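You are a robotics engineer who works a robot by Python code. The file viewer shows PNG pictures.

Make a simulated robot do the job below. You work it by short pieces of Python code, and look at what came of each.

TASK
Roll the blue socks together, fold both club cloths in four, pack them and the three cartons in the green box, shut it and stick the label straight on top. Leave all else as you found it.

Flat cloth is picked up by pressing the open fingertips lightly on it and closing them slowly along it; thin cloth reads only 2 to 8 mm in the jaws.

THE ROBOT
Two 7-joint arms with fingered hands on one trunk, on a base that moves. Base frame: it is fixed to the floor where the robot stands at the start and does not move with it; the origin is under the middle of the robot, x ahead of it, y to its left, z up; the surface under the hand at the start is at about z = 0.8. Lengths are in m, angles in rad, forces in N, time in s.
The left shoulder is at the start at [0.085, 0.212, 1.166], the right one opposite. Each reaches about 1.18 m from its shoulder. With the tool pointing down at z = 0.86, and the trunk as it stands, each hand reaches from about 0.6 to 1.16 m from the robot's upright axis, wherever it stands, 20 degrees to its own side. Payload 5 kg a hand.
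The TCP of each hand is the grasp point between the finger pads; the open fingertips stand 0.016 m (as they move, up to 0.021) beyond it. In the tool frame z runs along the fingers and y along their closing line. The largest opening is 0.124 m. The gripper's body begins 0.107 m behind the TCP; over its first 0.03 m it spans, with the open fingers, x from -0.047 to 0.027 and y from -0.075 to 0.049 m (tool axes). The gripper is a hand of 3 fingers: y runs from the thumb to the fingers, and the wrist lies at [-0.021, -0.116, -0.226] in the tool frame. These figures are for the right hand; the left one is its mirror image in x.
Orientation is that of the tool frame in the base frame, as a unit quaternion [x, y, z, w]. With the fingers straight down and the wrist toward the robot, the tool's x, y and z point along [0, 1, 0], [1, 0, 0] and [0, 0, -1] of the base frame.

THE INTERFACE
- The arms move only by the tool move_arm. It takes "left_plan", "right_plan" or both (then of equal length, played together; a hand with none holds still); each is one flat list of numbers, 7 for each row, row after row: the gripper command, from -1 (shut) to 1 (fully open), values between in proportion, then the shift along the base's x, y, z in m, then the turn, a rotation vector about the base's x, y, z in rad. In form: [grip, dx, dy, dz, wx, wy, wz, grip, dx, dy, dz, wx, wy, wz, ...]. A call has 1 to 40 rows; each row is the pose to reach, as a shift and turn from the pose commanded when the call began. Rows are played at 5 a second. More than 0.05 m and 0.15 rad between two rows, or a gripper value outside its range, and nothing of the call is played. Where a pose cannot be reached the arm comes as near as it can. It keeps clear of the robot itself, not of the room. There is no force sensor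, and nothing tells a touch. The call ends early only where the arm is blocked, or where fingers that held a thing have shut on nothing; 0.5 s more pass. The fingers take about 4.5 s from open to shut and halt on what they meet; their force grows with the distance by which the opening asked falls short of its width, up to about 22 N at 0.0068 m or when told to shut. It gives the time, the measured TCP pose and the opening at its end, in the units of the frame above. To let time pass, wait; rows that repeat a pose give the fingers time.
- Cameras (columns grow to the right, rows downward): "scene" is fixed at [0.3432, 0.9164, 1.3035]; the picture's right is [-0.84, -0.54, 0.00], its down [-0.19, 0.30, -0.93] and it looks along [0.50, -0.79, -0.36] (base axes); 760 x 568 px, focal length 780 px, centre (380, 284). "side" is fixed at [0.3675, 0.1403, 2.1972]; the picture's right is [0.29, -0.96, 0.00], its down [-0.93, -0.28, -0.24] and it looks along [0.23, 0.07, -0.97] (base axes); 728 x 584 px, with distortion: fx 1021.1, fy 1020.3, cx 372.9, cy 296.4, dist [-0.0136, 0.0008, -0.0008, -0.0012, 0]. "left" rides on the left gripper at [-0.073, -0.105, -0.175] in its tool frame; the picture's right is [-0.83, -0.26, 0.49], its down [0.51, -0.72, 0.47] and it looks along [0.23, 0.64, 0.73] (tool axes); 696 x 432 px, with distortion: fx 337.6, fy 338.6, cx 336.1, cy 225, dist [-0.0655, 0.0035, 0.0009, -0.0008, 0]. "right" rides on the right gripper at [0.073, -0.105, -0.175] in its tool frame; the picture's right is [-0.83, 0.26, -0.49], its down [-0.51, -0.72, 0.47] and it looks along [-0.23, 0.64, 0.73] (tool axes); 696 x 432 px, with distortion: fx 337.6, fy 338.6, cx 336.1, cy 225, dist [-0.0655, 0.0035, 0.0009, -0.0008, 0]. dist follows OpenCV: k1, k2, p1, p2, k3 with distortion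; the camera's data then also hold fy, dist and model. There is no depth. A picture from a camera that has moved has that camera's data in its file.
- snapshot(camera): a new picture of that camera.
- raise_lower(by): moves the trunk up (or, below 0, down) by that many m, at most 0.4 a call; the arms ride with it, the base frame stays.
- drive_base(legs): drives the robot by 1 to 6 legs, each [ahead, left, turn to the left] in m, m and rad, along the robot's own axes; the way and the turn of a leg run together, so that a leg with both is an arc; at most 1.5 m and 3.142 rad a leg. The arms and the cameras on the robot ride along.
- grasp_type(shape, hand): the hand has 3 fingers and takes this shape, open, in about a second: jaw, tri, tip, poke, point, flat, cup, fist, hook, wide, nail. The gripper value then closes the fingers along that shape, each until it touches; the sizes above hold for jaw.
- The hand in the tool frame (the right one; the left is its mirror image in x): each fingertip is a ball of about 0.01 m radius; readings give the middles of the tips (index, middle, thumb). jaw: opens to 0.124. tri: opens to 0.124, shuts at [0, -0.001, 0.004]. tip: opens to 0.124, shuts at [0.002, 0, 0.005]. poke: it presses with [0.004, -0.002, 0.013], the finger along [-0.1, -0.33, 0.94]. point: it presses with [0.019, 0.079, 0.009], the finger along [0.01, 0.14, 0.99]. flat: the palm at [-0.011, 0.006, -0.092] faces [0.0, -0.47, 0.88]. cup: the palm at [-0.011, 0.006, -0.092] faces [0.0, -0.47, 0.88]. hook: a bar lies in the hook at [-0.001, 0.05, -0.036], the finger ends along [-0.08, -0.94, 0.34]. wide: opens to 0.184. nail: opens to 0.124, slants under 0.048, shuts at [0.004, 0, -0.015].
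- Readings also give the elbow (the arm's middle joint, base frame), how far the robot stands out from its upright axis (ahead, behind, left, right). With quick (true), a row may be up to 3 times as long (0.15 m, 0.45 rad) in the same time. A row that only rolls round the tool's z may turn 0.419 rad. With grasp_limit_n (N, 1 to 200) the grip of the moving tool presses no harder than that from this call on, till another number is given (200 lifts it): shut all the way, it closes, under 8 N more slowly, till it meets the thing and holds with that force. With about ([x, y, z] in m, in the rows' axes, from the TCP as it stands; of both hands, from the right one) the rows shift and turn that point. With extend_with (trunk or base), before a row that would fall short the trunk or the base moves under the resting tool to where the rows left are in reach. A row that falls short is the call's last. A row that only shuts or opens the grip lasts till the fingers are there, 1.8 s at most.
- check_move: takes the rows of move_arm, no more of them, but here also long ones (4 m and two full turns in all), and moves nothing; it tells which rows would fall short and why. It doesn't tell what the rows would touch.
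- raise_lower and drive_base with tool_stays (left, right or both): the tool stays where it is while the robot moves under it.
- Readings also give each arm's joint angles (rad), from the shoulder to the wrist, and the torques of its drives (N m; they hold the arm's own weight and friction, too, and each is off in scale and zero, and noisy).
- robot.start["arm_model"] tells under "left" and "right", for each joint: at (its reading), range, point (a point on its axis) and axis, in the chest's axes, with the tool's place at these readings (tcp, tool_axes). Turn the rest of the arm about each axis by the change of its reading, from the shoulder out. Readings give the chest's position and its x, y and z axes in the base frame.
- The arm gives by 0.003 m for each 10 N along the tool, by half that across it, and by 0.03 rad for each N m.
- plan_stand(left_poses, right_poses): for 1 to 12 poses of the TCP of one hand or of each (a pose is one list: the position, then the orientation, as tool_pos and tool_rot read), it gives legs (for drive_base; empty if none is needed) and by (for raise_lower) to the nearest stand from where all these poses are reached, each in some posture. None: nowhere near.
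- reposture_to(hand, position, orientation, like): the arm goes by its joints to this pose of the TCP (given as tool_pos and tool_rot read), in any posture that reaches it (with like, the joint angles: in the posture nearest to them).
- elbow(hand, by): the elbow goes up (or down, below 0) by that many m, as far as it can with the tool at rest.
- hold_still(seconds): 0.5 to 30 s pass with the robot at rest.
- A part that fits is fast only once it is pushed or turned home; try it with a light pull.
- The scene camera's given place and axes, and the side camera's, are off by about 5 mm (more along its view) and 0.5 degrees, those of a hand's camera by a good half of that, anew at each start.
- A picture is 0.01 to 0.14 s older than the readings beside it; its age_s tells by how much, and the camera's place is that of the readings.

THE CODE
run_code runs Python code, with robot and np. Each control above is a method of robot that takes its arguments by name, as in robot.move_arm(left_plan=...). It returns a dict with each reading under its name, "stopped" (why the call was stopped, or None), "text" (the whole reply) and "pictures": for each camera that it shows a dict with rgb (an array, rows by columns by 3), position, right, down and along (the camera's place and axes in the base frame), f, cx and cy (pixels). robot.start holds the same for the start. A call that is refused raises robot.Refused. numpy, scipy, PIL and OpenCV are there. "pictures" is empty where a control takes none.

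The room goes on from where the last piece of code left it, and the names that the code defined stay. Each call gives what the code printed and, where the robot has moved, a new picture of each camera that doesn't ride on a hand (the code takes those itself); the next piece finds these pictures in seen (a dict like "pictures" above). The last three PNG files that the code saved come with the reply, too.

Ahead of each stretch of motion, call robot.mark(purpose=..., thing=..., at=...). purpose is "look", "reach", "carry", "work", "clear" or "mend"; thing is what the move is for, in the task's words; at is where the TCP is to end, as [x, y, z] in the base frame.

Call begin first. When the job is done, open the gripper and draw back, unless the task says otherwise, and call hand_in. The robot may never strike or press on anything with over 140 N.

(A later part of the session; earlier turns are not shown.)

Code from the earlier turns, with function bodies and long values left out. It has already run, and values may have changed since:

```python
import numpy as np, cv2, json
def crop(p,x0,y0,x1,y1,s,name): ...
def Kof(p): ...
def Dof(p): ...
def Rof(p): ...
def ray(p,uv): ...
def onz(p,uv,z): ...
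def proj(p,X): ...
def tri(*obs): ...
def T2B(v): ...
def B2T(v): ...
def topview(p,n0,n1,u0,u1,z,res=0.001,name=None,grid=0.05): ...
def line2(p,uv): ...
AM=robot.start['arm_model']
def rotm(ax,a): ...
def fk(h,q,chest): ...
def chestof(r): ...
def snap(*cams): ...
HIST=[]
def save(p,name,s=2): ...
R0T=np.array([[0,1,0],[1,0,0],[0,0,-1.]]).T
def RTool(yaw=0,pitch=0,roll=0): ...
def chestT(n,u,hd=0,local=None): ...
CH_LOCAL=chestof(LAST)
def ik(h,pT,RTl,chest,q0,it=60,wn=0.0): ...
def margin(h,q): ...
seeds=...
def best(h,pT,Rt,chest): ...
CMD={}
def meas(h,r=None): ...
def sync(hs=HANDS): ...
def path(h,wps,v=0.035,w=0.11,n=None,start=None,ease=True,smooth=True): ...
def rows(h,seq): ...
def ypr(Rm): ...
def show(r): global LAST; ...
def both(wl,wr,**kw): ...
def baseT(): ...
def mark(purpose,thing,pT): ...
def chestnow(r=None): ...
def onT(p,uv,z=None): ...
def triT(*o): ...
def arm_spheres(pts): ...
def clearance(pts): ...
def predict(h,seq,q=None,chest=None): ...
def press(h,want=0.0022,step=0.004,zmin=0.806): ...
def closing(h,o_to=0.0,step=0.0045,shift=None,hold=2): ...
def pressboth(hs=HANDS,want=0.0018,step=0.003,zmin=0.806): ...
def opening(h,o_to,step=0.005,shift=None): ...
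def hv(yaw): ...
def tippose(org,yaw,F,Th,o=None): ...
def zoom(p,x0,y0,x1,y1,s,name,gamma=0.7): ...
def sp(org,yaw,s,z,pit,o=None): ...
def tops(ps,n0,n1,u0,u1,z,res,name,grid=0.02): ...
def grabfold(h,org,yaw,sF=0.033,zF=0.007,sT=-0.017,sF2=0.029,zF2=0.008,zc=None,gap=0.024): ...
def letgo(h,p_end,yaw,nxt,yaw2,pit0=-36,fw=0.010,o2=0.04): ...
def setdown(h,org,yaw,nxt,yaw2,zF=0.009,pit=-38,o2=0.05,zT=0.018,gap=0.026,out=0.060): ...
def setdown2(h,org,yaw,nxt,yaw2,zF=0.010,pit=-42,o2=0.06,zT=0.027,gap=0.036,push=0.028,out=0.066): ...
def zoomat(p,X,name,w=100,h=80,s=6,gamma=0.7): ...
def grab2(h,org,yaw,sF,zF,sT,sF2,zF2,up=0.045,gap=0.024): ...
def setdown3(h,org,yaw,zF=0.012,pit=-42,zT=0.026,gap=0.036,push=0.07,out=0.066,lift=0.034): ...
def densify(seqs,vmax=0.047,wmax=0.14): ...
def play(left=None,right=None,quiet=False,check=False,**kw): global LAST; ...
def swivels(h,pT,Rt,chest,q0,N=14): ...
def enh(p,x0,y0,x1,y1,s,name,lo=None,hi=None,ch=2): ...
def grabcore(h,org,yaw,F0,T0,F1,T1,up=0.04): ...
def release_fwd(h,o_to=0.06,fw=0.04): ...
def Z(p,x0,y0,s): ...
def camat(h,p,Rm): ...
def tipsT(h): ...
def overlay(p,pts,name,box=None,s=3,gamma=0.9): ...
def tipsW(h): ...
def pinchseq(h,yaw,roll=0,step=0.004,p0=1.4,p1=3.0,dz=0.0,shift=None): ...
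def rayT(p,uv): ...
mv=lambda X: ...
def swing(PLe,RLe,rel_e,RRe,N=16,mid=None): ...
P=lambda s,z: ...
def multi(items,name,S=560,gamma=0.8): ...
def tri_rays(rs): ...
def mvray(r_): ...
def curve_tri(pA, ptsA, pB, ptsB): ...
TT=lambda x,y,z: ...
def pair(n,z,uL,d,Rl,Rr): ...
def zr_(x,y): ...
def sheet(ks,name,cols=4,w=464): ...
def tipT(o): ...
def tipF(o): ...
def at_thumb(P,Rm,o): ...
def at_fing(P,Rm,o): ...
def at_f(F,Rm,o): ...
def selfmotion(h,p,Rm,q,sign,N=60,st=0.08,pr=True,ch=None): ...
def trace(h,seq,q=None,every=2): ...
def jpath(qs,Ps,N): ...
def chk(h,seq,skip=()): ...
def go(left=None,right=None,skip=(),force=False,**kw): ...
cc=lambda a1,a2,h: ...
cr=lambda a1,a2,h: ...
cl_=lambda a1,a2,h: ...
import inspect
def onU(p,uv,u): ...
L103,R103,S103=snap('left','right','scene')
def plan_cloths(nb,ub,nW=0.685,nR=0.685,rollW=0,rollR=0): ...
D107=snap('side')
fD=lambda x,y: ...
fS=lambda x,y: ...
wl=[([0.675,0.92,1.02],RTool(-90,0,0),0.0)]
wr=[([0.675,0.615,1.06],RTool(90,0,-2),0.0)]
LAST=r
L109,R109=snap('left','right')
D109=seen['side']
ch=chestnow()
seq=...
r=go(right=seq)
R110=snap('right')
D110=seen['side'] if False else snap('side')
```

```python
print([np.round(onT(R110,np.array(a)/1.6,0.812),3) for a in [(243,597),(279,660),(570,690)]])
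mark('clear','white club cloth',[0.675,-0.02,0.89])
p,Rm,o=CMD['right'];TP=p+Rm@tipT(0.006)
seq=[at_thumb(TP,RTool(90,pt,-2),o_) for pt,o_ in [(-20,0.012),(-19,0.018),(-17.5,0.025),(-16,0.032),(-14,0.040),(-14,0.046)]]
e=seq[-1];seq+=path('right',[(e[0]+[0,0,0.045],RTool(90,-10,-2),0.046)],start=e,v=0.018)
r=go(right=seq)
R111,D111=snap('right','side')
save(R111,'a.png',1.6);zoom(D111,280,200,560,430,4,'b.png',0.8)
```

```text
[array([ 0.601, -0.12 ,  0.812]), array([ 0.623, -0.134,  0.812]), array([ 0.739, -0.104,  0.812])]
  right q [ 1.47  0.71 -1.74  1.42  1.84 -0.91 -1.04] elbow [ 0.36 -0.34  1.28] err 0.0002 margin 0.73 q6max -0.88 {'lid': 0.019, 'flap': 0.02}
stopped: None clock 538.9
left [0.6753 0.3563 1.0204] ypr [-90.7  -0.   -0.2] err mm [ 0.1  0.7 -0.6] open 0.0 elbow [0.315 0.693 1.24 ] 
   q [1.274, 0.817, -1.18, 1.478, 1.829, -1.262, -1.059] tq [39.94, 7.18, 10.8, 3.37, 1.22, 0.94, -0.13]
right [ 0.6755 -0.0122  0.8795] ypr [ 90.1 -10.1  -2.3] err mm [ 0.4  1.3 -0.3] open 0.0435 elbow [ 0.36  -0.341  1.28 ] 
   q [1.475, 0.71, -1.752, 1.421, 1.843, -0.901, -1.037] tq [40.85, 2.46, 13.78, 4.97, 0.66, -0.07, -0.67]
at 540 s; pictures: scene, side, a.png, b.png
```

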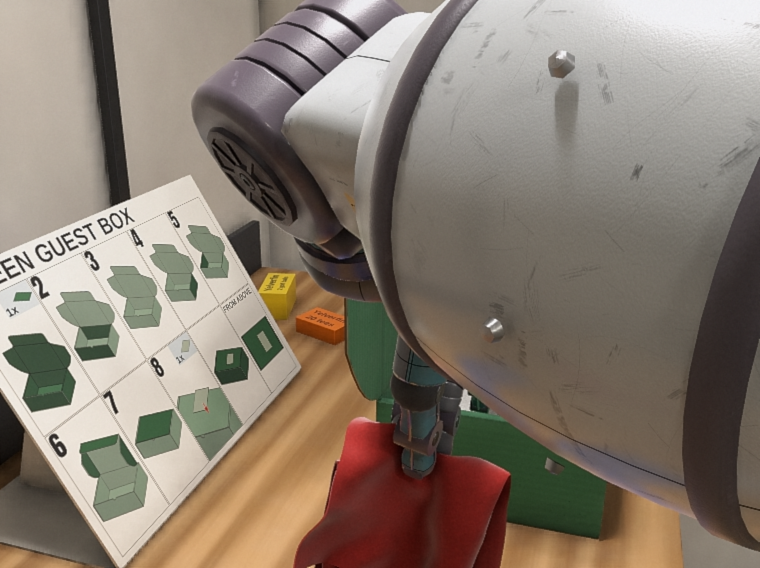

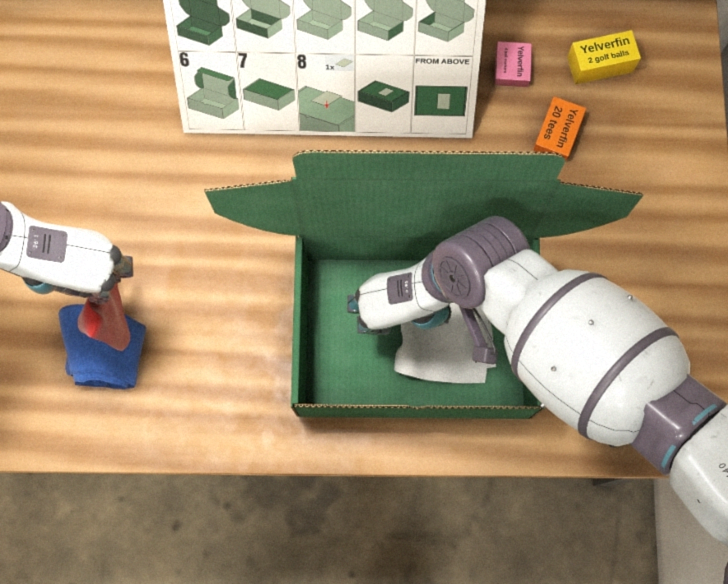

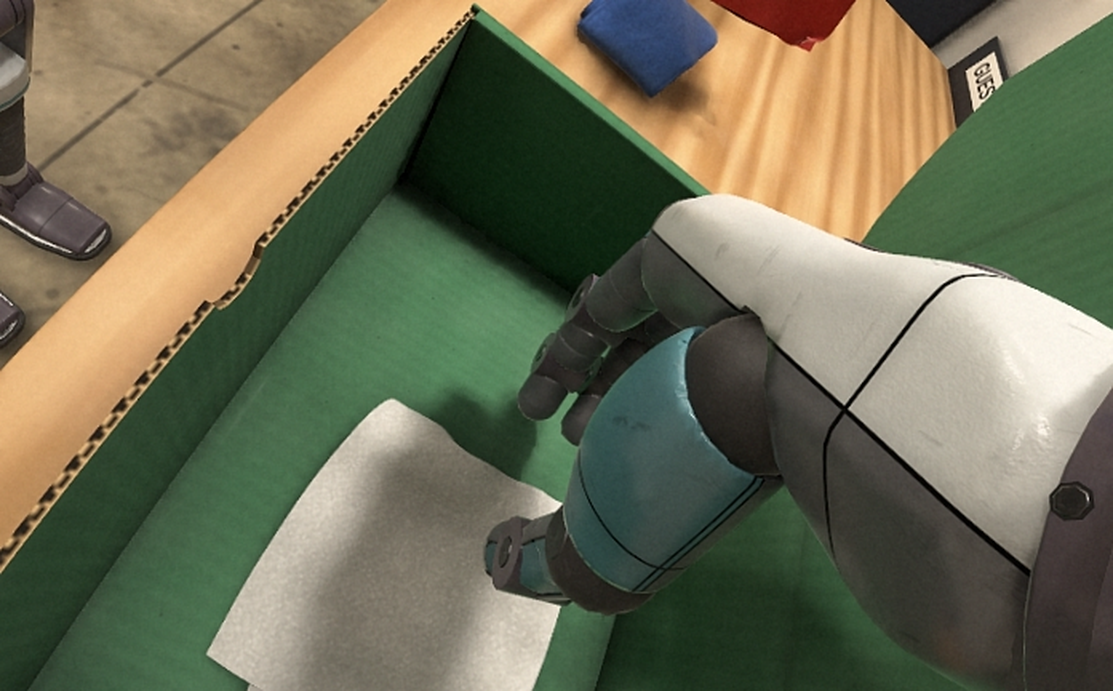

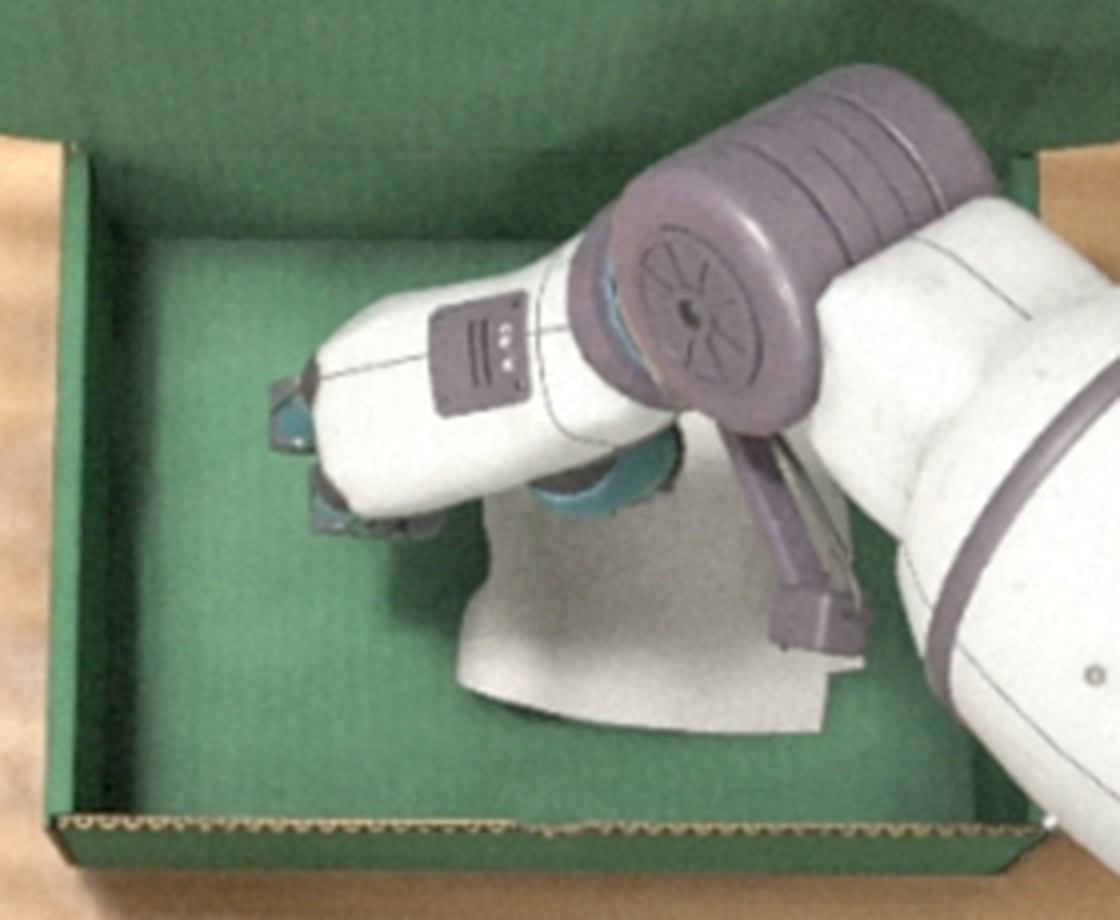

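```python
def onU(p,uv,u):
    o,d=rayT(p,uv);return o+d*(u-o[1])/d[1]
def onN(p,uv,n):
    o,d=rayT(p,uv);return o+d*(n-o[0])/d[0]
print('board BR',triT((D107,(474,137)),(S103,(301,368))),'TR',onU(S103,(191,175),-0.11))
print('red hang',onU(R109,(310,143),0.35),onU(R109,(373,168.7),0.35))
print('left wing outline',[np.round(onN(S103,a,0.78),3)[1:] for a in [(383,190),(346,262),(346,350),(355,383),(365,397),(377,401)]])
print('right wing outline',[np.round(onN(D107,a,0.78),3)[1:] for a in [(560,183),(643,194),(628,217),(600,228),(570,235),(541,237)]])
st=robot.start
print(st['chest position'],st['chest axes'],st['stands out'],st['trunk travel left (down, up)'])
print(CH_LOCAL, fk('right',np.array(LAST['right_joint angles']),chestnow())[2], AM['right']['rg'])
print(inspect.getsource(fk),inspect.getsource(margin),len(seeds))
```

```text
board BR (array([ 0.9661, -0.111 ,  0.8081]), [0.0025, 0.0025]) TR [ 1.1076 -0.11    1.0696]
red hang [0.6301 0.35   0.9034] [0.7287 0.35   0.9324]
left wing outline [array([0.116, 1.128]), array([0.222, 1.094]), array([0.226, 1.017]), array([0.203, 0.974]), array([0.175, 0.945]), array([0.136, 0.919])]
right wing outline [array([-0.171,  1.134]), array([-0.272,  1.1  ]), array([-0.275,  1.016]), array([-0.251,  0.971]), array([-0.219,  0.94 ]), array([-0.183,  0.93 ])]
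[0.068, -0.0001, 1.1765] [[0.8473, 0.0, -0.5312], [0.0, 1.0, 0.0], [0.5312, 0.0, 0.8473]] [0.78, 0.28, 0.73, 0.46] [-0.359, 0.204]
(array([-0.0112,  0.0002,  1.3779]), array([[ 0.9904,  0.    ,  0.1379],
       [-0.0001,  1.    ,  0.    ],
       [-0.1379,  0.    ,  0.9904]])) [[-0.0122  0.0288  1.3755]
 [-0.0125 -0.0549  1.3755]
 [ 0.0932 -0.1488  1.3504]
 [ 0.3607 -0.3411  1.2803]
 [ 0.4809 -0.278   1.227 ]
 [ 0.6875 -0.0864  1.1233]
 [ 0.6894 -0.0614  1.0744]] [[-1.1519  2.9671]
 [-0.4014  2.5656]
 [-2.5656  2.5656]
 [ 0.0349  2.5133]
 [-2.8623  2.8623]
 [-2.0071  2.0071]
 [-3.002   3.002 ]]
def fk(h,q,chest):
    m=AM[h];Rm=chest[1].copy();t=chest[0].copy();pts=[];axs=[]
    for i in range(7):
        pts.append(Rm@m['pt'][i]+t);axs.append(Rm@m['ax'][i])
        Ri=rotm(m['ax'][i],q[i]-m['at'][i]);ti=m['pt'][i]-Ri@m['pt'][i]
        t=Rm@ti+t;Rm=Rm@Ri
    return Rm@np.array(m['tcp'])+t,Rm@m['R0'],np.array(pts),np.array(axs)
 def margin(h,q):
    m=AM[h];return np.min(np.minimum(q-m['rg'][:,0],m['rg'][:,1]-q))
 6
at 540 s; pictures: none, as the robot has not moved
```

```python
from matplotlib.path import Path as MPath
```

```text
Traceback (most recent call last):
  File "code234", line 1, in <module>
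    from matplotlib.path import Path as MPath
ModuleNotFoundError: No module named 'matplotlib'
at 540 s; pictures: none, as the robot has not moved
```

```python
import cv2
from scipy.spatial import cKDTree
lidpoly=np.array([(0.136,0.80),(0.136,0.919),(0.175,0.943),(0.203,0.972),(0.227,1.017),(0.224,1.098),(0.120,1.134),(0.110,1.14),(0.110,1.216),(-0.157,1.216),(-0.157,1.14),(-0.171,1.135),(-0.274,1.10),(-0.276,1.016),(-0.251,0.970),(-0.22,0.94),(-0.183,0.92),(-0.183,0.80)],np.float32)
g=[(0.777,u,z) for u in np.arange(-0.28,0.231,0.005) for z in np.arange(0.80,1.221,0.005) if cv2.pointPolygonTest(lidpoly*1000,(float(u*1000),float(z*1000)),False)>=0]
LIDT=cKDTree(np.array(g))
g=[(0.966+0.142*t,u,0.805+0.265*t) for u in np.arange(-0.111,0.315,0.006) for t in np.linspace(0,1,50)]
BRDT=cKDTree(np.array(g))
BOXES={'wall':([-2,-1,0],[2,-0.555,3]),'disp':([0.5,-0.41,0.8],[0.68,-0.24,0.89]),'rail':([1.185,-1,0],[2,2,0.91]),'back':([1.205,-1,0],[2,2,3]),
 'bF':([0.552,-0.183,0.8],[0.561,0.137,0.918]),'bR':([0.552,-0.184,0.8],[0.78,-0.167,0.918]),'bL':([0.552,0.120,0.8],[0.78,0.139,0.918])}
def hand_sph(h,p,Rm,o):
    s=1 if h=='right' else -1;a=o/2
    L=[]
    for x in (0.009,-0.016):
        L+=[(x,a+0.011,0.004,0.0105),(x,0.028+a*0.85,-0.022,0.0135),(x,0.042+a*0.55,-0.045,0.015),(x,0.04+a*0.25,-0.075,0.014),(x,0.036,-0.10,0.016)]
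    L+=[(0,-a-0.012,0.003,0.0105),(0,-0.026-a*0.75,-0.022,0.0145),(0,-0.036-a*0.45,-0.048,0.019),(0,-0.042-a*0.15,-0.08,0.024),(-0.002,-0.042,-0.11,0.027)]
    L+=[(-0.008,0.01,-0.112,0.033),(-0.012,-0.022,-0.135,0.038),(-0.017,-0.055,-0.16,0.04),(-0.02,-0.083,-0.19,0.048),(0.073,-0.108,-0.182,0.026),(0.035,-0.095,-0.185,0.015)]
    L=np.array(L);L[:,0]*=s
    return p+L[:,:3]@Rm.T,L[:,3]
def clear2(h,q,ch,o,extra=None):
    p,Rm,pts,_=fk(h,q,ch);C,Rr=hand_sph(h,p,Rm,o);A=arm_spheres(pts);nh=len(C)
    C=np.r_[C,[c for c,_ in A]];Rr=np.r_[Rr,[r_ for _,r_ in A]]
    out={'lid':(LIDT.query(C)[0]-Rr-0.003).min(),'board':(BRDT.query(C)[0]-Rr-0.003).min()}
    for k,(lo,hi) in {**BOXES,**(extra or {})}.items(): out[k]=(np.linalg.norm(C-np.clip(C,lo,hi),axis=1)-Rr).min()
    big=Rr>0.018
    out['table']=(C[big,2]-Rr[big]-0.802).min()
    return out
CART={'yellow':dict(c=np.array([1.083,-0.300]),hd=-76.4,L=0.089,W=0.045,H=0.045),'orange':dict(c=np.array([0.976,-0.233]),hd=-21.7,L=0.079,W=0.048,H=0.025),'pink':dict(c=np.array([1.083,-0.169]),hd=-3.5,L=0.06,W=0.05,H=0.02)}
def nullscan(h,p,Rm,ch,o,q0):
    q,e,pts=ik(h,p,Rm,ch,q0)
    if e>1e-3: return None
    res=[]
    for qq,el in [(q,pts[3])]+selfmotion(h,p,Rm,q,1,N=12,st=0.15,pr=False,ch=ch)+selfmotion(h,p,Rm,q,-1,N=16,st=0.15,pr=False,ch=ch):
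        if margin(h,qq)<0.12 or qq[5]>-0.25: continue
        c=clear2(h,qq,ch,o);k=min(c,key=c.get);res.append((c[k],k,qq,el))
    return max(res,key=lambda t:t[0]) if res else None
import time;t0=time.time()
q0=np.array([1.4,0.3,-1.3,1.0,1.5,-0.9,-0.6])
for nb,ub in [(0.2,-0.12),(0.2,0.0),(0.26,-0.1)]:
    ch=chestT(nb,ub,0);print('base',nb,ub)
    for nm,yaws in [('yellow',(13.6,)),('orange',(68.3,-21.7)),('pink',(86.5,-3.5))]:
        for yw in yaws:
            out=[]
            for pt in (0,15,30):
                for rl in (-30,-15,0,15,30):
                    b=nullscan('right',np.r_[CART[nm]['c'],0.828],RTool(yw,pt,rl),ch,0.075,q0)
                    if b: out.append((round(b[0],3),b[1],pt,rl,np.round(b[2],2).tolist(),np.round(b[3],2).tolist()))
            out.sort(key=lambda t:-t[0]);print(' ',nm,yw);[print('     ',x) for x in out[:3]]
print(time.time()-t0)
```

```text
base 0.2 -0.12
  yellow 13.6
      (np.float64(0.032), 'rail', 15, 15, [0.72, 0.25, -0.25, 1.12, 0.73, -0.78, -0.15], [0.49, -0.44, 1.0])
      (np.float64(0.029), 'lid', 15, 0, [0.69, 0.22, -0.28, 1.2, 0.4, -0.79, -0.09], [0.49, -0.43, 0.99])
      (np.float64(0.029), 'rail', 15, 30, [0.74, 0.06, 0.19, 0.99, 0.78, -0.96, -0.44], [0.51, -0.37, 1.0])
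  orange 68.3
      (np.float64(0.049), 'table', 0, 30, [1.27, 0.16, -1.19, 0.22, 1.98, -1.43, -1.18], [0.65, -0.38, 1.18])
      (np.float64(0.042), 'wall', 0, 15, [0.95, 0.25, -0.5, 0.86, 1.2, -1.41, -0.98], [0.57, -0.43, 1.08])
      (np.float64(0.039), 'table', 15, 15, [0.83, 0.19, -0.17, 0.91, 1.18, -1.42, -1.12], [0.54, -0.42, 1.03])
  orange -21.7
      (np.float64(-0.014), 'lid', 0, 30, [0.52, 0.33, -0.44, 1.54, 0.28, -0.97, 1.0], [0.41, -0.47, 0.96])
      (np.float64(-0.016), 'lid', 0, 0, [1.77, 0.3, -2.44, 1.45, 0.88, -0.85, 2.06], [0.67, -0.45, 1.38])
      (np.float64(-0.023), 'lid', 0, -15, [1.74, 0.2, -2.42, 1.33, 1.06, -1.06, 1.81], [0.68, -0.4, 1.36])
  pink 86.5
      (np.float64(0.023), 'board', 15, -15, [1.22, 0.23, -1.22, 0.49, 2.15, -0.99, -1.87], [0.63, -0.41, 1.16])
      (np.float64(0.02), 'board', 30, -30, [1.12, 0.23, -1.01, 0.44, 2.33, -1.07, -2.35], [0.61, -0.41, 1.13])
      (np.float64(0.015), 'board', 15, -30, [1.0, 0.3, -0.82, 0.82, 1.71, -0.86, -1.89], [0.58, -0.45, 1.09])
  pink -3.5
      (np.float64(0.016), 'lid', 0, 15, [1.67, 0.23, -2.43, 1.06, 1.07, -0.29, 1.68], [0.68, -0.42, 1.33])
      (np.float64(0.011), 'lid', 0, 0, [1.67, 0.16, -2.39, 1.03, 1.13, -0.56, 1.49], [0.68, -0.38, 1.33])
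      (np.float64(0.004), 'lid', 0, 30, [0.93, 0.33, -0.83, 1.04, 0.83, -0.7, 0.65], [0.55, -0.46, 1.07])
base 0.2 0.0
  yellow 13.6
      (np.float64(0.032), 'rail', 15, 15, [0.8, 0.51, -0.5, 1.02, 1.13, -0.66, -0.24], [0.49, -0.43, 1.06])
      (np.float64(0.031), 'lid', 15, 0, [0.78, 0.53, -0.58, 1.14, 0.75, -0.64, -0.03], [0.49, -0.43, 1.05])
      (np.float64(0.029), 'rail', 15, 30, [0.8, 0.39, -0.22, 0.85, 1.3, -0.82, -0.46], [0.51, -0.39, 1.05])
  orange 68.3
      (np.float64(0.047), 'board', 0, 15, [1.44, 0.53, -1.92, 0.77, 2.56, -1.02, -1.29], [0.62, -0.43, 1.25])
      (np.float64(0.04), 'table', 15, 0, [0.76, 0.44, -0.35, 1.06, 1.41, -1.24, -1.28], [0.49, -0.41, 1.04])
      (np.float64(0.039), 'table', 15, -15, [0.63, 0.46, -0.3, 1.26, 1.31, -1.09, -1.37], [0.45, -0.41, 1.01])
  orange -21.7
      (np.float64(-0.014), 'lid', 0, 30, [0.6, 0.64, -0.61, 1.52, 0.53, -0.81, 1.1], [0.41, -0.48, 1.03])
      (np.float64(-0.018), 'lid', 0, 15, [1.65, 0.69, -2.24, 1.52, 0.56, -0.64, 2.08], [0.59, -0.49, 1.33])
      (np.float64(-0.026), 'lid', 0, 0, [1.73, 0.54, -2.37, 1.48, 0.77, -0.81, 1.93], [0.63, -0.43, 1.36])
  pink 86.5
      (np.float64(0.015), 'board', 15, -30, [1.25, 0.5, -1.53, 0.76, 2.6, -0.77, -2.24], [0.6, -0.41, 1.18])
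      (np.float64(0.009), 'board', 0, -15, [1.46, 0.38, -1.96, 0.66, 2.6, -0.79, -1.81], [0.65, -0.36, 1.25])
      (np.float64(0.002), 'lid', 15, -15, [1.33, 0.3, -1.71, 0.34, 2.74, -1.09, -2.1], [0.64, -0.32, 1.2])
  pink -3.5
      (np.float64(0.007), 'lid', 0, 30, [1.37, 0.58, -1.8, 1.02, 1.63, -0.26, 0.65], [0.6, -0.44, 1.23])
      (np.float64(0.005), 'lid', 0, 0, [1.68, 0.34, -2.39, 1.09, 1.08, -0.48, 1.42], [0.67, -0.35, 1.34])
      (np.float64(0.0), 'lid', 0, 15, [1.64, 0.43, -2.33, 1.08, 1.2, -0.25, 1.36], [0.65, -0.39, 1.32])
base 0.26 -0.1
  yellow 13.6
      (np.float64(0.022), 'rail', 0, 0, [0.7, 0.29, -0.34, 1.29, 0.43, -1.11, -0.0], [0.54, -0.44, 1.0])
      (np.float64(0.02), 'rail', 0, 15, [0.71, 0.29, -0.25, 1.2, 0.7, -1.1, -0.09], [0.55, -0.44, 1.01])
      (np.float64(0.018), 'rail', 0, 30, [0.76, 0.04, 0.28, 1.06, 0.6, -1.3, -0.39], [0.57, -0.34, 1.01])
  orange 68.3
      (np.float64(0.049), 'table', 0, 30, [0.9, 0.25, -0.37, 0.84, 1.24, -1.62, -0.91], [0.62, -0.42, 1.06])
      (np.float64(0.044), 'lid', 0, 15, [0.77, 0.27, -0.32, 1.15, 1.08, -1.53, -0.91], [0.57, -0.43, 1.02])
      (np.float64(0.035), 'table', 15, 30, [0.78, 0.23, -0.16, 0.93, 1.29, -1.57, -0.96], [0.58, -0.42, 1.02])
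  orange -21.7
      (np.float64(-0.006), 'lid', 0, 0, [1.77, 0.4, -2.42, 1.64, 0.75, -0.95, 2.15], [0.72, -0.48, 1.38])
      (np.float64(-0.007), 'lid', 0, -15, [1.75, 0.3, -2.39, 1.54, 0.94, -1.14, 1.92], [0.73, -0.43, 1.37])
      (np.float64(-0.014), 'lid', 0, -30, [1.69, 0.19, -2.36, 1.4, 1.04, -1.35, 1.71], [0.74, -0.38, 1.34])
  pink 86.5
      (np.float64(0.037), 'board', 15, 0, [1.09, 0.23, -0.76, 0.6, 1.67, -1.26, -1.57], [0.67, -0.4, 1.12])
      (np.float64(0.026), 'board', 0, 0, [1.2, 0.28, -1.13, 0.7, 1.69, -1.15, -1.35], [0.69, -0.41, 1.16])
      (np.float64(0.023), 'board', 15, -15, [0.93, 0.32, -0.67, 0.92, 1.55, -1.1, -1.61], [0.62, -0.44, 1.07])
  pink -3.5
      (np.float64(0.025), 'rail', 0, 15, [1.71, 0.35, -2.41, 1.31, 0.7, -0.39, 2.0], [0.73, -0.45, 1.35])
      (np.float64(0.024), 'rail', 0, 0, [1.65, 0.33, -2.23, 1.29, 0.85, -0.71, 1.62], [0.73, -0.44, 1.32])
      (np.float64(0.001), 'lid', 0, 30, [0.73, 0.35, -0.6, 1.28, 0.68, -0.83, 0.63], [0.55, -0.46, 1.01])
7.956640005111694
at 540 s; pictures: none, as the robot has not moved
```

```python
zoom(D107,560,440,728,584,5,'a.png',0.7)
print([np.round(onT(D107,a,0.0),3) for a in [(655,490),(657,570)]])
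print([np.round(onT(L109,np.array(a)/1.5,0.0),3) for a in [(725,212),(850,140),(978,66),(995,68)]])
print('toe',np.round(onT(L109,np.array((920,335))/1.5,0.02),3),np.round(onT(L109,np.array((995,410))/1.5,0.02),3),baseT())
print([ (round(c,1),k) for c,k,p in HIST[:12]])
save(robot.start['pictures']['side'],'b.png',1.2)
zoom(L109,560,0,696,300,3,'c.png',0.6)
```

```text
[array([ 0.506, -0.566,  0.   ]), array([ 0.341, -0.561,  0.   ])]
[array([ 0.209, -0.549,  0.   ]), array([-0.174, -0.533,  0.   ]), array([-0.556, -0.518,  0.   ]), array([-0.573, -0.482,  0.   ])]
toe [0.099 0.041 0.02 ] [0.101 0.238 0.02 ] [-0.0203  0.1553 -0.1245]
[(3.1, 'left'), (3.1, 'right'), (3.1, 'side'), (3.1, 'scene'), (8.9, 'left'), (8.9, 'right'), (13.1, 'left'), (13.1, 'right'), (15.2, 'left'), (15.2, 'right'), (19.6, 'left'), (19.6, 'right')]
at 540 s; pictures: a.png, b.png, c.png
```

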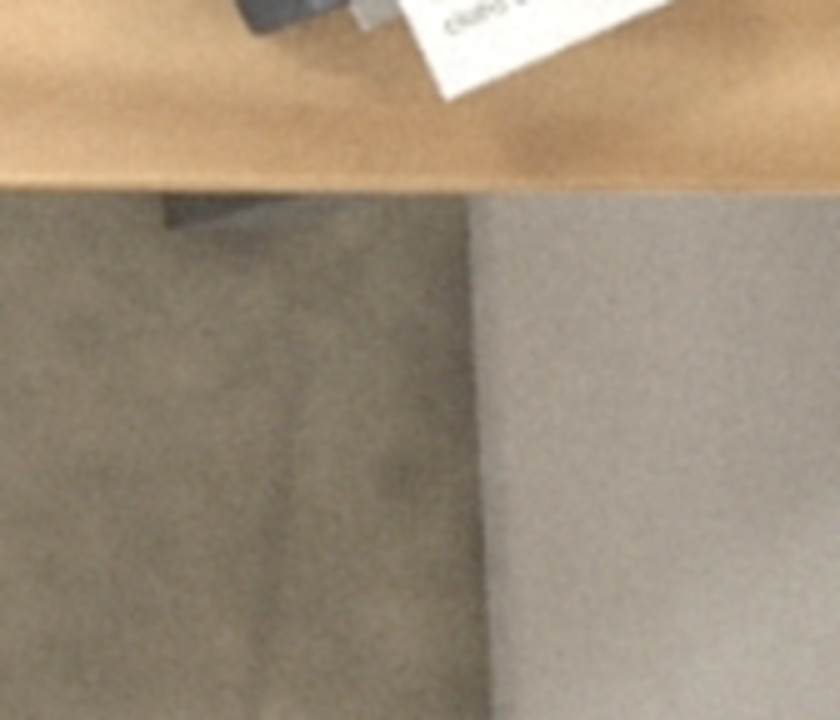

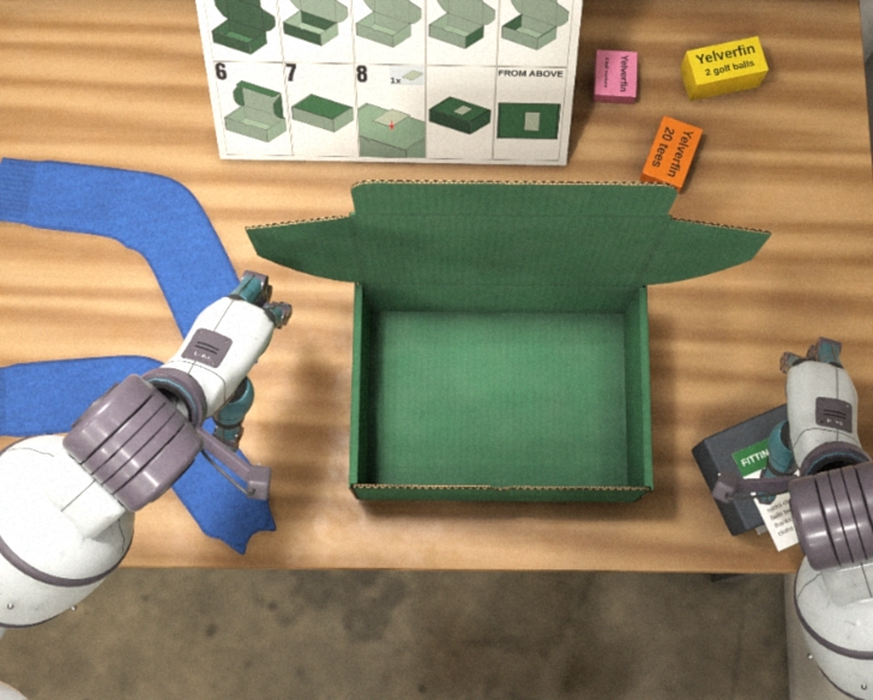

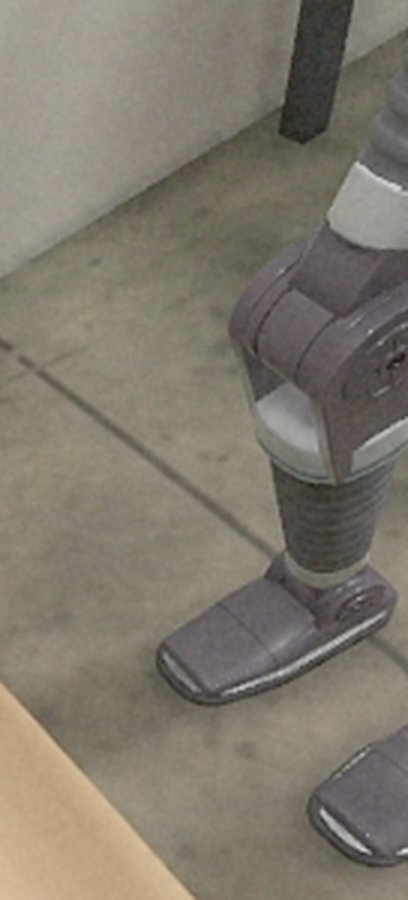

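```python
from scipy.optimize import minimize
def opt_pick(nm,yw,ch,q0,o=0.075,z=0.828,maxtilt=30):
    P=np.r_[CART[nm]['c'],z];ax=hv(yw)
    def parts(q):
        p,Rm,pts,_=fk('right',q,ch);return p,Rm
    def cons_eq(x):
        p,Rm=parts(x[:7]);y=Rm[:,1]
        return np.r_[p-P,0.3*(y[0]*ax[1]-y[1]*ax[0])]
    def cons_in(x):
        q=x[:7];p,Rm=parts(q);c=clear2('right',q,ch,o);c['table']+=0.03;c['rail']+=0.015
        return np.r_[np.array(list(c.values()))-x[7],0.1*(-Rm[2,2]-np.cos(np.radians(maxtilt))),0.1*(np.sin(np.radians(20))-abs(Rm[2,1])),0.1*(-0.35-q[5]),0.1*(Rm[:,1]@ax)]
    rg=AM['right']['rg'];b=[(lo+0.2,hi-0.2) for lo,hi in rg]+[(-0.1,0.2)]
    r=minimize(lambda x:-x[7],np.r_[q0,0.0],method='SLSQP',bounds=b,constraints=[{'type':'eq','fun':cons_eq},{'type':'ineq','fun':cons_in}],options=dict(maxiter=60,ftol=1e-5,eps=2e-3))
    q=r.x[:7];p,Rm,pts,_=fk('right',q,ch)
    return round(r.x[7],3),round(np.linalg.norm(p-P),3),ypr(Rm),np.round(q,2).tolist(),np.round(pts[3],2).tolist()
t0=time.time()
for nb,ub,hd in [(0.22,-0.18,0),(0.27,-0.18,0),(0.27,-0.1,0),(0.27,-0.05,0),(0.22,-0.12,20)]:
    ch=chestT(nb,ub,hd);print('base',nb,ub,hd)
    for nm,yw,q0 in [('yellow',13.6,[0.72,0.25,-0.25,1.12,0.73,-0.78,-0.15]),('orange',68.3,[0.83,0.19,-0.17,0.91,1.18,-1.42,-1.12]),('pink',86.5,[1.09,0.23,-0.76,0.6,1.67,-1.26,-1.57])]:
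        print('  ',nm,opt_pick(nm,yw,ch,np.array(q0)))
print(time.time()-t0)
```

```text
base 0.22 -0.18 0
   yellow (np.float64(0.039), np.float64(0.0), array([16. ,  7.1, 19.5]), [0.74, 0.11, -0.1, 1.09, 0.64, -1.0, -0.22], [0.53, -0.44, 1.0])
   orange (np.float64(0.059), np.float64(0.0), array([75.6, 17.4, 24.2]), [0.91, -0.0, 0.14, 0.73, 0.9, -1.63, -1.2], [0.59, -0.39, 1.06])
   pink (np.float64(0.035), np.float64(0.0), array([84.1, 20.1, -6.5]), [1.14, 0.06, -0.57, 0.37, 1.57, -1.17, -1.75], [0.65, -0.4, 1.14])
base 0.27 -0.18 0
   yellow (np.float64(0.032), np.float64(0.0), array([12.3, -2.9, 25.6]), [0.71, 0.12, -0.08, 1.16, 0.66, -1.2, -0.11], [0.56, -0.45, 0.99])
   orange (np.float64(0.054), np.float64(0.0), array([72.4,  8.5, 28.9]), [0.8, 0.07, -0.1, 0.94, 1.03, -1.66, -0.95], [0.6, -0.42, 1.02])
   pink (np.float64(0.041), np.float64(0.0), array([86.8, 19.5,  0.7]), [1.05, 0.14, -0.66, 0.61, 1.6, -1.24, -1.54], [0.67, -0.44, 1.11])
base 0.27 -0.1 0
   yellow (np.float64(0.035), np.float64(0.0), array([14.2,  1.7, 19.5]), [0.68, 0.29, -0.19, 1.22, 0.77, -1.1, -0.13], [0.55, -0.44, 1.0])
   orange (np.float64(0.057), np.float64(0.0), array([74.7, 14.1, 26.8]), [0.79, 0.21, -0.15, 0.93, 1.23, -1.65, -1.05], [0.59, -0.41, 1.02])
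   pink (np.float64(0.041), np.float64(0.0), array([86.8, 19.6,  0.8]), [1.06, 0.24, -0.72, 0.6, 1.72, -1.28, -1.6], [0.67, -0.4, 1.11])
base 0.27 -0.05 0
   yellow (np.float64(0.04), np.float64(0.0), array([14. ,  4.4,  5.6]), [0.65, 0.4, -0.32, 1.32, 0.64, -1.01, -0.05], [0.53, -0.44, 1.0])
   orange (np.float64(0.058), np.float64(0.0), array([75.7, 17.3, 24.6]), [0.79, 0.29, -0.17, 0.91, 1.34, -1.63, -1.13], [0.58, -0.39, 1.03])
   pink (np.float64(0.041), np.float64(0.0), array([86.8, 19.7,  0.8]), [1.08, 0.29, -0.72, 0.56, 1.75, -1.33, -1.66], [0.67, -0.37, 1.12])
base 0.22 -0.12 20
   yellow (np.float64(0.032), np.float64(0.0), array([12.6, -2.6, 22.8]), [0.54, 0.44, 0.17, 1.24, 0.79, -1.18, -0.09], [0.56, -0.44, 0.99])
   orange (np.float64(0.053), np.float64(0.0), array([71.3,  6.1, 29.4]), [0.67, 0.44, 0.06, 1.01, 1.22, -1.66, -0.91], [0.61, -0.42, 1.02])
   pink (np.float64(0.041), np.float64(0.0), array([86.7, 19.5,  0.7]), [0.89, 0.56, -0.49, 0.77, 1.74, -1.24, -1.52], [0.67, -0.44, 1.09])
3.3577463626861572
at 540 s; pictures: none, as the robot has not moved
```

```python
def trace2(h,seq,q=None,ch=None,extra=None,pr=True):
    q=np.array(LAST[h+'_joint angles'] if q is None else q,float);ch=ch or chestnow();worst={};emax=0;mm=9;q6=-9;Q=[]
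    for p,Rm,o in seq:
        q,e,pts=ik(h,np.array(p,float),Rm,ch,q);emax=max(emax,e);mm=min(mm,margin(h,q));q6=max(q6,q[5]);Q.append(q)
        for k,v_ in clear2(h,q,ch,max(o,0),extra).items(): worst[k]=min(worst.get(k,9),v_)
    if pr: print(' ',h,'q',np.round(q,2),'elbow',np.round(pts[3],2),'err',round(emax,4),'margin',round(mm,2),'q6max',round(q6,2),{k:round(float(v),3) for k,v in worst.items() if v<0.07})
    return dict(q=q,Q=Q,worst=worst,err=emax,margin=mm,q6=q6)
def hand_gap(sl,sr):
    g=9
    for a,b in zip(sl,sr):
        C1,R1=hand_sph('left',a[0],a[1],max(a[2],0));C2,R2=hand_sph('right',b[0],b[1],max(b[2],0))
        g=min(g,(np.linalg.norm(C1[:,None]-C2[None],axis=2)-R1[:,None]-R2[None]).min())
    return round(g,3)
for end in [([0.62,-0.22,1.04],70),([0.60,-0.23,1.04],45),([0.60,-0.25,1.03],25)]:
    wr=[([0.67,-0.04,0.95],RTool(88,-5,-2),0.046),([0.65,-0.12,1.02],RTool((88+end[1])/2,0,0),0.06),(end[0],RTool(end[1],0,0),0.075)]
    trace2('right',path('right',wr))
wl=[([0.675,0.26,1.07],RTool(-90,0,2),0),([0.675,0.12,1.08],RTool(-90,0,2),0),([0.675,0.075,1.03],RTool(-90,0,2),0),([0.675,0.075,0.975],RTool(-90,-4,2),0),([0.675,0.072,0.925],RTool(-90,-14,2),0),([0.675,0.02,0.878],RTool(-90,-20,2),0),([0.675,-0.037,0.848],RTool(-90,-20,2),0)]
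sl=path('left',wl,v=0.022);print(len(sl));_=trace2('left',sl)
```

```text
right q [ 1.57  1.2  -1.63  1.63  2.05 -0.98 -1.  ] elbow [ 0.19 -0.49  1.35] err 0.0 margin 0.81 q6max -0.92 {'lid': 0.02, 'wall': -0.011, 'bL': 0.065}
  right q [ 1.64  1.32 -1.73  1.83  1.73 -0.75 -0.39] elbow [ 0.14 -0.51  1.36] err 0.0 margin 0.69 q6max -0.75 {'lid': 0.02, 'wall': -0.032, 'bL': 0.066}
  right q [ 1.68  1.36 -1.8   1.91  1.36 -0.69  0.19] elbow [ 0.12 -0.52  1.36] err 0.0 margin 0.61 q6max -0.69 {'lid': 0.02, 'wall': -0.038, 'bL': 0.066}
31
  left q [ 1.31  0.03 -1.53  1.02  1.35 -1.12 -0.6 ] elbow [0.43 0.34 1.19] err 0.0003 margin 0.43 q6max -1.1 {'lid': 0.018, 'bR': 0.047, 'bL': 0.027}
at 540 s; pictures: none, as the robot has not moved
```

```python
def opt_pick(nm,yw,ch,q0,o=0.07,z=0.826,maxtilt=25,maxp=5,dlid=0):
    P=np.r_[CART[nm]['c'],z];ax=hv(yw)
    def parts(q):
        p,Rm,pts,_=fk('right',q,ch);return p,Rm
    def cons_eq(x):
        p,Rm=parts(x[:7]);y=Rm[:,1]
        return np.r_[p-P,0.3*(y[0]*ax[1]-y[1]*ax[0])]
    def cons_in(x):
        q=x[:7];p,Rm=parts(q);c=clear2('right',q,ch,o);c['table']+=0.03;c['rail']+=0.015;c['board']+=0.015
        return np.r_[np.array(list(c.values()))-x[7],0.1*(-Rm[2,2]-np.cos(np.radians(maxtilt))),0.1*(np.sin(np.radians(maxp))-Rm[2,1]),0.1*(np.sin(np.radians(maxp))+Rm[2,1]),0.1*(-0.35-q[5]),0.1*(Rm[:,1]@ax)]
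    rg=AM['right']['rg'];b=[(lo+0.2,hi-0.2) for lo,hi in rg]+[(-0.1,0.2)]
    r=minimize(lambda x:-x[7],np.r_[q0,0.0],method='SLSQP',bounds=b,constraints=[{'type':'eq','fun':cons_eq},{'type':'ineq','fun':cons_in}],options=dict(maxiter=80,ftol=1e-5,eps=2e-3))
    q=r.x[:7];p,Rm,pts,_=fk('right',q,ch);c=clear2('right',q,ch,o)
    return round(float(r.x[7]),3),round(float(np.linalg.norm(p-P)),3),ypr(Rm).tolist(),np.round(q,2).tolist(),np.round(pts[3],2).tolist(),{k:round(float(v),3) for k,v in c.items() if v<0.05}
for nb,ub,hd in [(0.25,-0.12,0),(0.25,-0.05,0),(0.25,0.03,0)]:
    ch=chestT(nb,ub,hd);print('base',nb,ub,hd)
    for nm,yw,mp,o,q0 in [('yellow',13.6,15,0.065,[0.72,0.25,-0.25,1.12,0.73,-0.78,-0.15]),('orange',68.3,6,0.068,[0.83,0.19,-0.17,0.91,1.18,-1.42,-1.12]),('pink',86.5,4,0.066,[1.09,0.23,-0.76,0.6,1.67,-1.26,-1.57]),('pink',-3.5,4,0.078,[0.93,0.33,-0.83,1.04,0.83,-0.7,0.65]),('pink',-3.5,4,0.078,[1.65,0.33,-2.23,1.29,0.85,-0.71,1.62])]:
        print('  ',nm,opt_pick(nm,yw,ch,np.array(q0),o=o,maxp=mp))
```

```text
base 0.25 -0.12 0
   yellow (0.038, 0.0, [14.5, 2.7, 19.2], [0.71, 0.24, -0.18, 1.16, 0.73, -1.07, -0.15], [0.54, -0.44, 1.0], {'wall': 0.038, 'disp': 0.038, 'rail': 0.023, 'back': 0.043, 'table': 0.048})
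   orange (0.058, 0.0, [71.0, 6.6, 24.2], [0.84, 0.2, -0.24, 0.92, 1.16, -1.59, -0.99], [0.59, -0.42, 1.04], {'table': 0.043})
   pink (0.043, 0.0, [86.5, 4.0, -0.6], [1.15, 0.19, -0.89, 0.61, 1.54, -1.21, -1.43], [0.67, -0.4, 1.14], {'lid': 0.045, 'board': 0.028, 'back': 0.043, 'table': 0.049})
   pink (0.004, 0.0, [-5.3, -4.4, 24.6], [0.85, 0.35, -0.77, 1.21, 0.67, -0.9, 0.74], [0.58, -0.47, 1.05], {'lid': 0.004, 'wall': 0.004, 'rail': 0.021, 'back': 0.041})
   pink (0.037, 0.0, [-3.8, -1.8, 8.5], [1.69, 0.28, -2.37, 1.24, 0.95, -0.49, 1.72], [0.72, -0.44, 1.34], {'lid': 0.037, 'board': 0.042, 'wall': 0.037, 'rail': 0.022, 'back': 0.042})
base 0.25 -0.05 0
   yellow (0.044, 0.0, [15.1, 7.7, 11.2], [0.68, 0.39, -0.29, 1.23, 0.78, -0.93, -0.15], [0.52, -0.43, 1.01], {'wall': 0.044, 'disp': 0.044, 'rail': 0.029, 'back': 0.049, 'table': 0.045})
   orange (0.058, 0.0, [71.0, 6.6, 24.2], [0.89, 0.37, -0.46, 0.87, 1.42, -1.52, -1.03], [0.59, -0.42, 1.07], {'table': 0.043})
   pink (0.043, 0.0, [86.5, 4.0, -0.6], [1.25, 0.32, -1.3, 0.61, 1.98, -1.13, -1.52], [0.68, -0.38, 1.18], {'lid': 0.043, 'board': 0.028, 'back': 0.043, 'table': 0.049})
   pink (0.004, 0.0, [-5.3, -4.4, 24.6], [0.94, 0.52, -0.96, 1.22, 0.87, -0.78, 0.77], [0.58, -0.47, 1.09], {'lid': 0.004, 'wall': 0.004, 'rail': 0.021, 'back': 0.041})
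   pink (0.036, 0.0, [-3.5, -3.4, 0.7], [1.71, 0.34, -2.37, 1.24, 1.04, -0.57, 1.51], [0.72, -0.4, 1.35], {'lid': 0.036, 'board': 0.03, 'rail': 0.021, 'back': 0.041})
base 0.25 0.03 0
   yellow (0.051, 0.0, [16.1, 15.2, 9.3], [0.66, 0.57, -0.4, 1.21, 1.03, -0.7, -0.25], [0.49, -0.43, 1.03], {'rail': 0.036, 'table': 0.038})
   orange (0.061, 0.0, [71.0, 6.6, 24.2], [1.09, 0.58, -1.06, 0.76, 1.99, -1.36, -1.18], [0.61, -0.42, 1.15], {'table': 0.043})
   pink (0.043, 0.0, [86.5, 3.1, -0.5], [1.43, 0.37, -1.96, 0.54, 2.66, -1.08, -1.75], [0.7, -0.32, 1.24], {'lid': 0.043, 'board': 0.028, 'back': 0.043})
   pink (0.015, 0.0, [-5.3, -4.4, 24.6], [1.42, 0.67, -1.88, 1.2, 1.36, -0.35, 0.93], [0.64, -0.45, 1.25], {'lid': 0.015, 'wall': 0.024, 'rail': 0.021, 'back': 0.041})
   pink (0.029, 0.0, [-3.4, -4.0, -1.2], [1.71, 0.44, -2.37, 1.24, 1.07, -0.55, 1.39], [0.7, -0.36, 1.35], {'lid': 0.029, 'board': 0.026, 'rail': 0.02, 'back': 0.04})
at 540 s; pictures: none, as the robot has not moved
```

```python
CS=np.array([[0.025,0,0.0,0.03],[-0.025,0,0.0,0.03]])
def clear3(q,ch,o,base,load=True):
    p,Rm,pts,_=fk('right',q,ch);C,Rr=hand_sph('right',p,Rm,o);A=arm_spheres(pts);nh=len(C)
    CA=np.array([c for c,_ in A]);RA=np.array([r_ for _,r_ in A])
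    C=np.r_[C,CA,p+CS[:,:3]@Rm.T];Rr=np.r_[Rr,RA,CS[:,3]]
    out={'lid':(LIDT.query(C)[0]-Rr-0.003).min()+0.008,'board':(BRDT.query(C)[0]-Rr-0.003).min()+0.012}
    for k,(lo,hi) in BOXES.items():
        d=(np.linalg.norm(C-np.clip(C,lo,hi),axis=1)-Rr)
        if k in('bF','bR','bL'): d[:nh]+=0.03;d[-2:]+=0.03
        if k in('rail','back'): d+=0.02
        out[k]=d.min()
    out['torso']=(np.linalg.norm(CA[5:10,:2]-base[:2]+[0.02,0],axis=1)-RA[5:10]-0.15).min()+0.02
    out['marg']=0.04+0.1*(margin('right',q)-0.2);out['q6']=0.04+0.1*(-0.3-q[5])
    return out
def pose6(v): return np.array(v[:3]),RTool(*v[3:6])
def run_path(q,ch,wps,o,base,N=9):
    p,Rm,_,_=fk('right',q,ch)
    seq=path('right',[(a,b,o) for a,b in wps],start=(p,Rm,o),n=N,ease=False);worst={};tot=0
    for P,Rr,_ in seq:
        q,e,pts=ik('right',P,Rr,ch,q,it=12);c=clear3(q,ch,o,base);c['reach']=0.06-10*max(0,e-0.0005)
        for k,v_ in c.items():
            worst[k]=min(worst.get(k,9),v_);tot+=np.exp(-(v_-0.04)/0.008)
    return tot/N,worst,q
def Rgrip(yw,pt,rl):
    "closing line heading yw, tilted pt; rolled rl about it"
    return rotm([0,0,1],np.radians(yw))@rotm([0,1,0],-np.radians(pt))@rotm([1,0,0],np.radians(rl))@R0T
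PICK={'orange':(68.3,0.068,0.825,6),'yellow':(13.6,0.065,0.835,16),'pink':(86.5,0.066,0.824,4)}
PLACE={'orange':([0.645,-0.08,0.838],90),'yellow':([0.715,-0.09,0.848],0),'pink':([0.645,-0.08,0.862],90)}
def legs_for(X,nm):
    yw,o,z,mp=PICK[nm];x=X[nm];pt=np.clip(x[0],-mp,mp);rl=np.clip(x[1],-20,20)
    P=np.r_[CART[nm]['c'],z];Rg=Rgrip(yw,pt,rl);pre=P+[x[2],x[3],0.04]
    Pp,yp=PLACE[nm];Rp=Rgrip(yp,pt,rl);Pp=np.array(Pp)
    return [pose6(x[4:10]),(pre,Rg),(P,Rg)],[pose6(x[10:16]),(Pp+[0,0,0.05],Rp),(Pp,Rp)],o
def cost_nm(X,nm,full=False):
    base=X['base'];ch=chestT(*base);a,b,o=legs_for(X,nm)
    r1=run_path(X['q'],ch,a,o,base);r2=run_path(X['q'],ch,b,o,base)
    x=X[nm];reg=0.5*((x[2]/0.02)**2+(x[3]/0.03)**2)*0.1
    p0=fk('right',X['q'],ch)[0];Lp=sum(np.linalg.norm(u-v) for w in (a,b) for u,v in zip([p0]+[k[0] for k in w[:-1]],[k[0] for k in w]))
    if full: return r1,r2,Lp
    return r1[0]+r2[0]+reg+1.5*Lp
X={'base':np.array([0.25,-0.04,0.0])}
X['q']=ik('right',np.array([0.76,-0.375,0.98]),RTool(25,5,0),chestT(*X['base']),np.array([0.5,0.4,-0.3,1.7,0.6,-1.2,-0.2]))[0]
X['orange']=np.array([4,15,0,0, 0.89,-0.31,0.92,50,4,10, 0.66,-0.2,0.98,55,4,8.])
X['yellow']=np.array([14,8,0,0, 0.95,-0.34,0.93,18,10,5, 0.67,-0.2,0.98,12,10,5.])
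X['pink']=np.array([3,0,0,-0.02, 0.96,-0.29,0.92,60,4,0, 0.66,-0.2,0.98,55,4,0.])
def report(X):
    ch=chestT(*X['base']);p,Rm,pts,_=fk('right',X['q'],ch)
    print('base',np.round(X['base'],3),'hub',np.round(p,3),ypr(Rm),np.round(X['q'],2),'elbow',np.round(pts[3],2))
    for nm in PICK:
        r1,r2,Lp=cost_nm(X,nm,True);print(nm,np.round(X[nm],2).tolist(),round(Lp,2))
        for r_ in (r1,r2): print('    ',round(r_[0],2),np.round(r_[2],2),{k:round(float(v),3) for k,v in r_[1].items() if v<0.05})
t0=time.time();report(X);print(time.time()-t0)
```

```text
base [ 0.25 -0.04  0.  ] hub [ 0.76  -0.375  0.98 ] [25.  5. -0.] [ 0.04  0.71  0.14  2.23  0.89 -1.31 -0.07] elbow [ 0.26 -0.57  1.02]
orange [4.0, 15.0, 0.0, 0.0, 0.89, -0.31, 0.92, 50.0, 4.0, 10.0, 0.66, -0.2, 0.98, 55.0, 4.0, 8.0] 0.73
     788310.06 [ 0.81  0.4  -0.42  1.06  1.3  -1.45 -1.01] {'wall': -0.078}
     1110738.36 [ 0.35  0.52 -0.57  1.96  1.26 -1.49 -0.74] {'lid': -0.01, 'wall': -0.078, 'disp': 0.036, 'bR': 0.041, 'marg': 0.035}
yellow [14.0, 8.0, 0.0, 0.0, 0.95, -0.34, 0.93, 18.0, 10.0, 5.0, 0.67, -0.2, 0.98, 12.0, 10.0, 5.0] 0.78
     331123.03 [ 0.6   0.35 -0.18  1.3   0.71 -0.87 -0.22] {'lid': 0.042, 'wall': -0.078, 'disp': 0.02}
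     873958039129.93 [-0.11  0.22 -0.42  2.25 -0.21 -1.08  0.55] {'lid': 0.004, 'wall': -0.071, 'disp': 0.047, 'bF': 0.048, 'bR': 0.036, 'torso': 0.033, 'marg': 0.022, 'reach': -0.197}
pink [3.0, 0.0, 0.0, -0.02, 0.96, -0.29, 0.92, 60.0, 4.0, 0.0, 0.66, -0.2, 0.98, 55.0, 4.0, 0.0] 0.83
     660950.02 [ 1.1   0.2  -0.55  0.58  1.26 -1.36 -1.52] {'lid': 0.001, 'board': 0.041, 'wall': -0.078}
     1218815.64 [ 0.29  0.58 -0.57  2.14  1.08 -1.37 -0.75] {'lid': 0.007, 'wall': -0.078, 'bR': 0.045, 'marg': 0.029}
0.08830642700195312
at 540 s; pictures: none, as the robot has not moved
```

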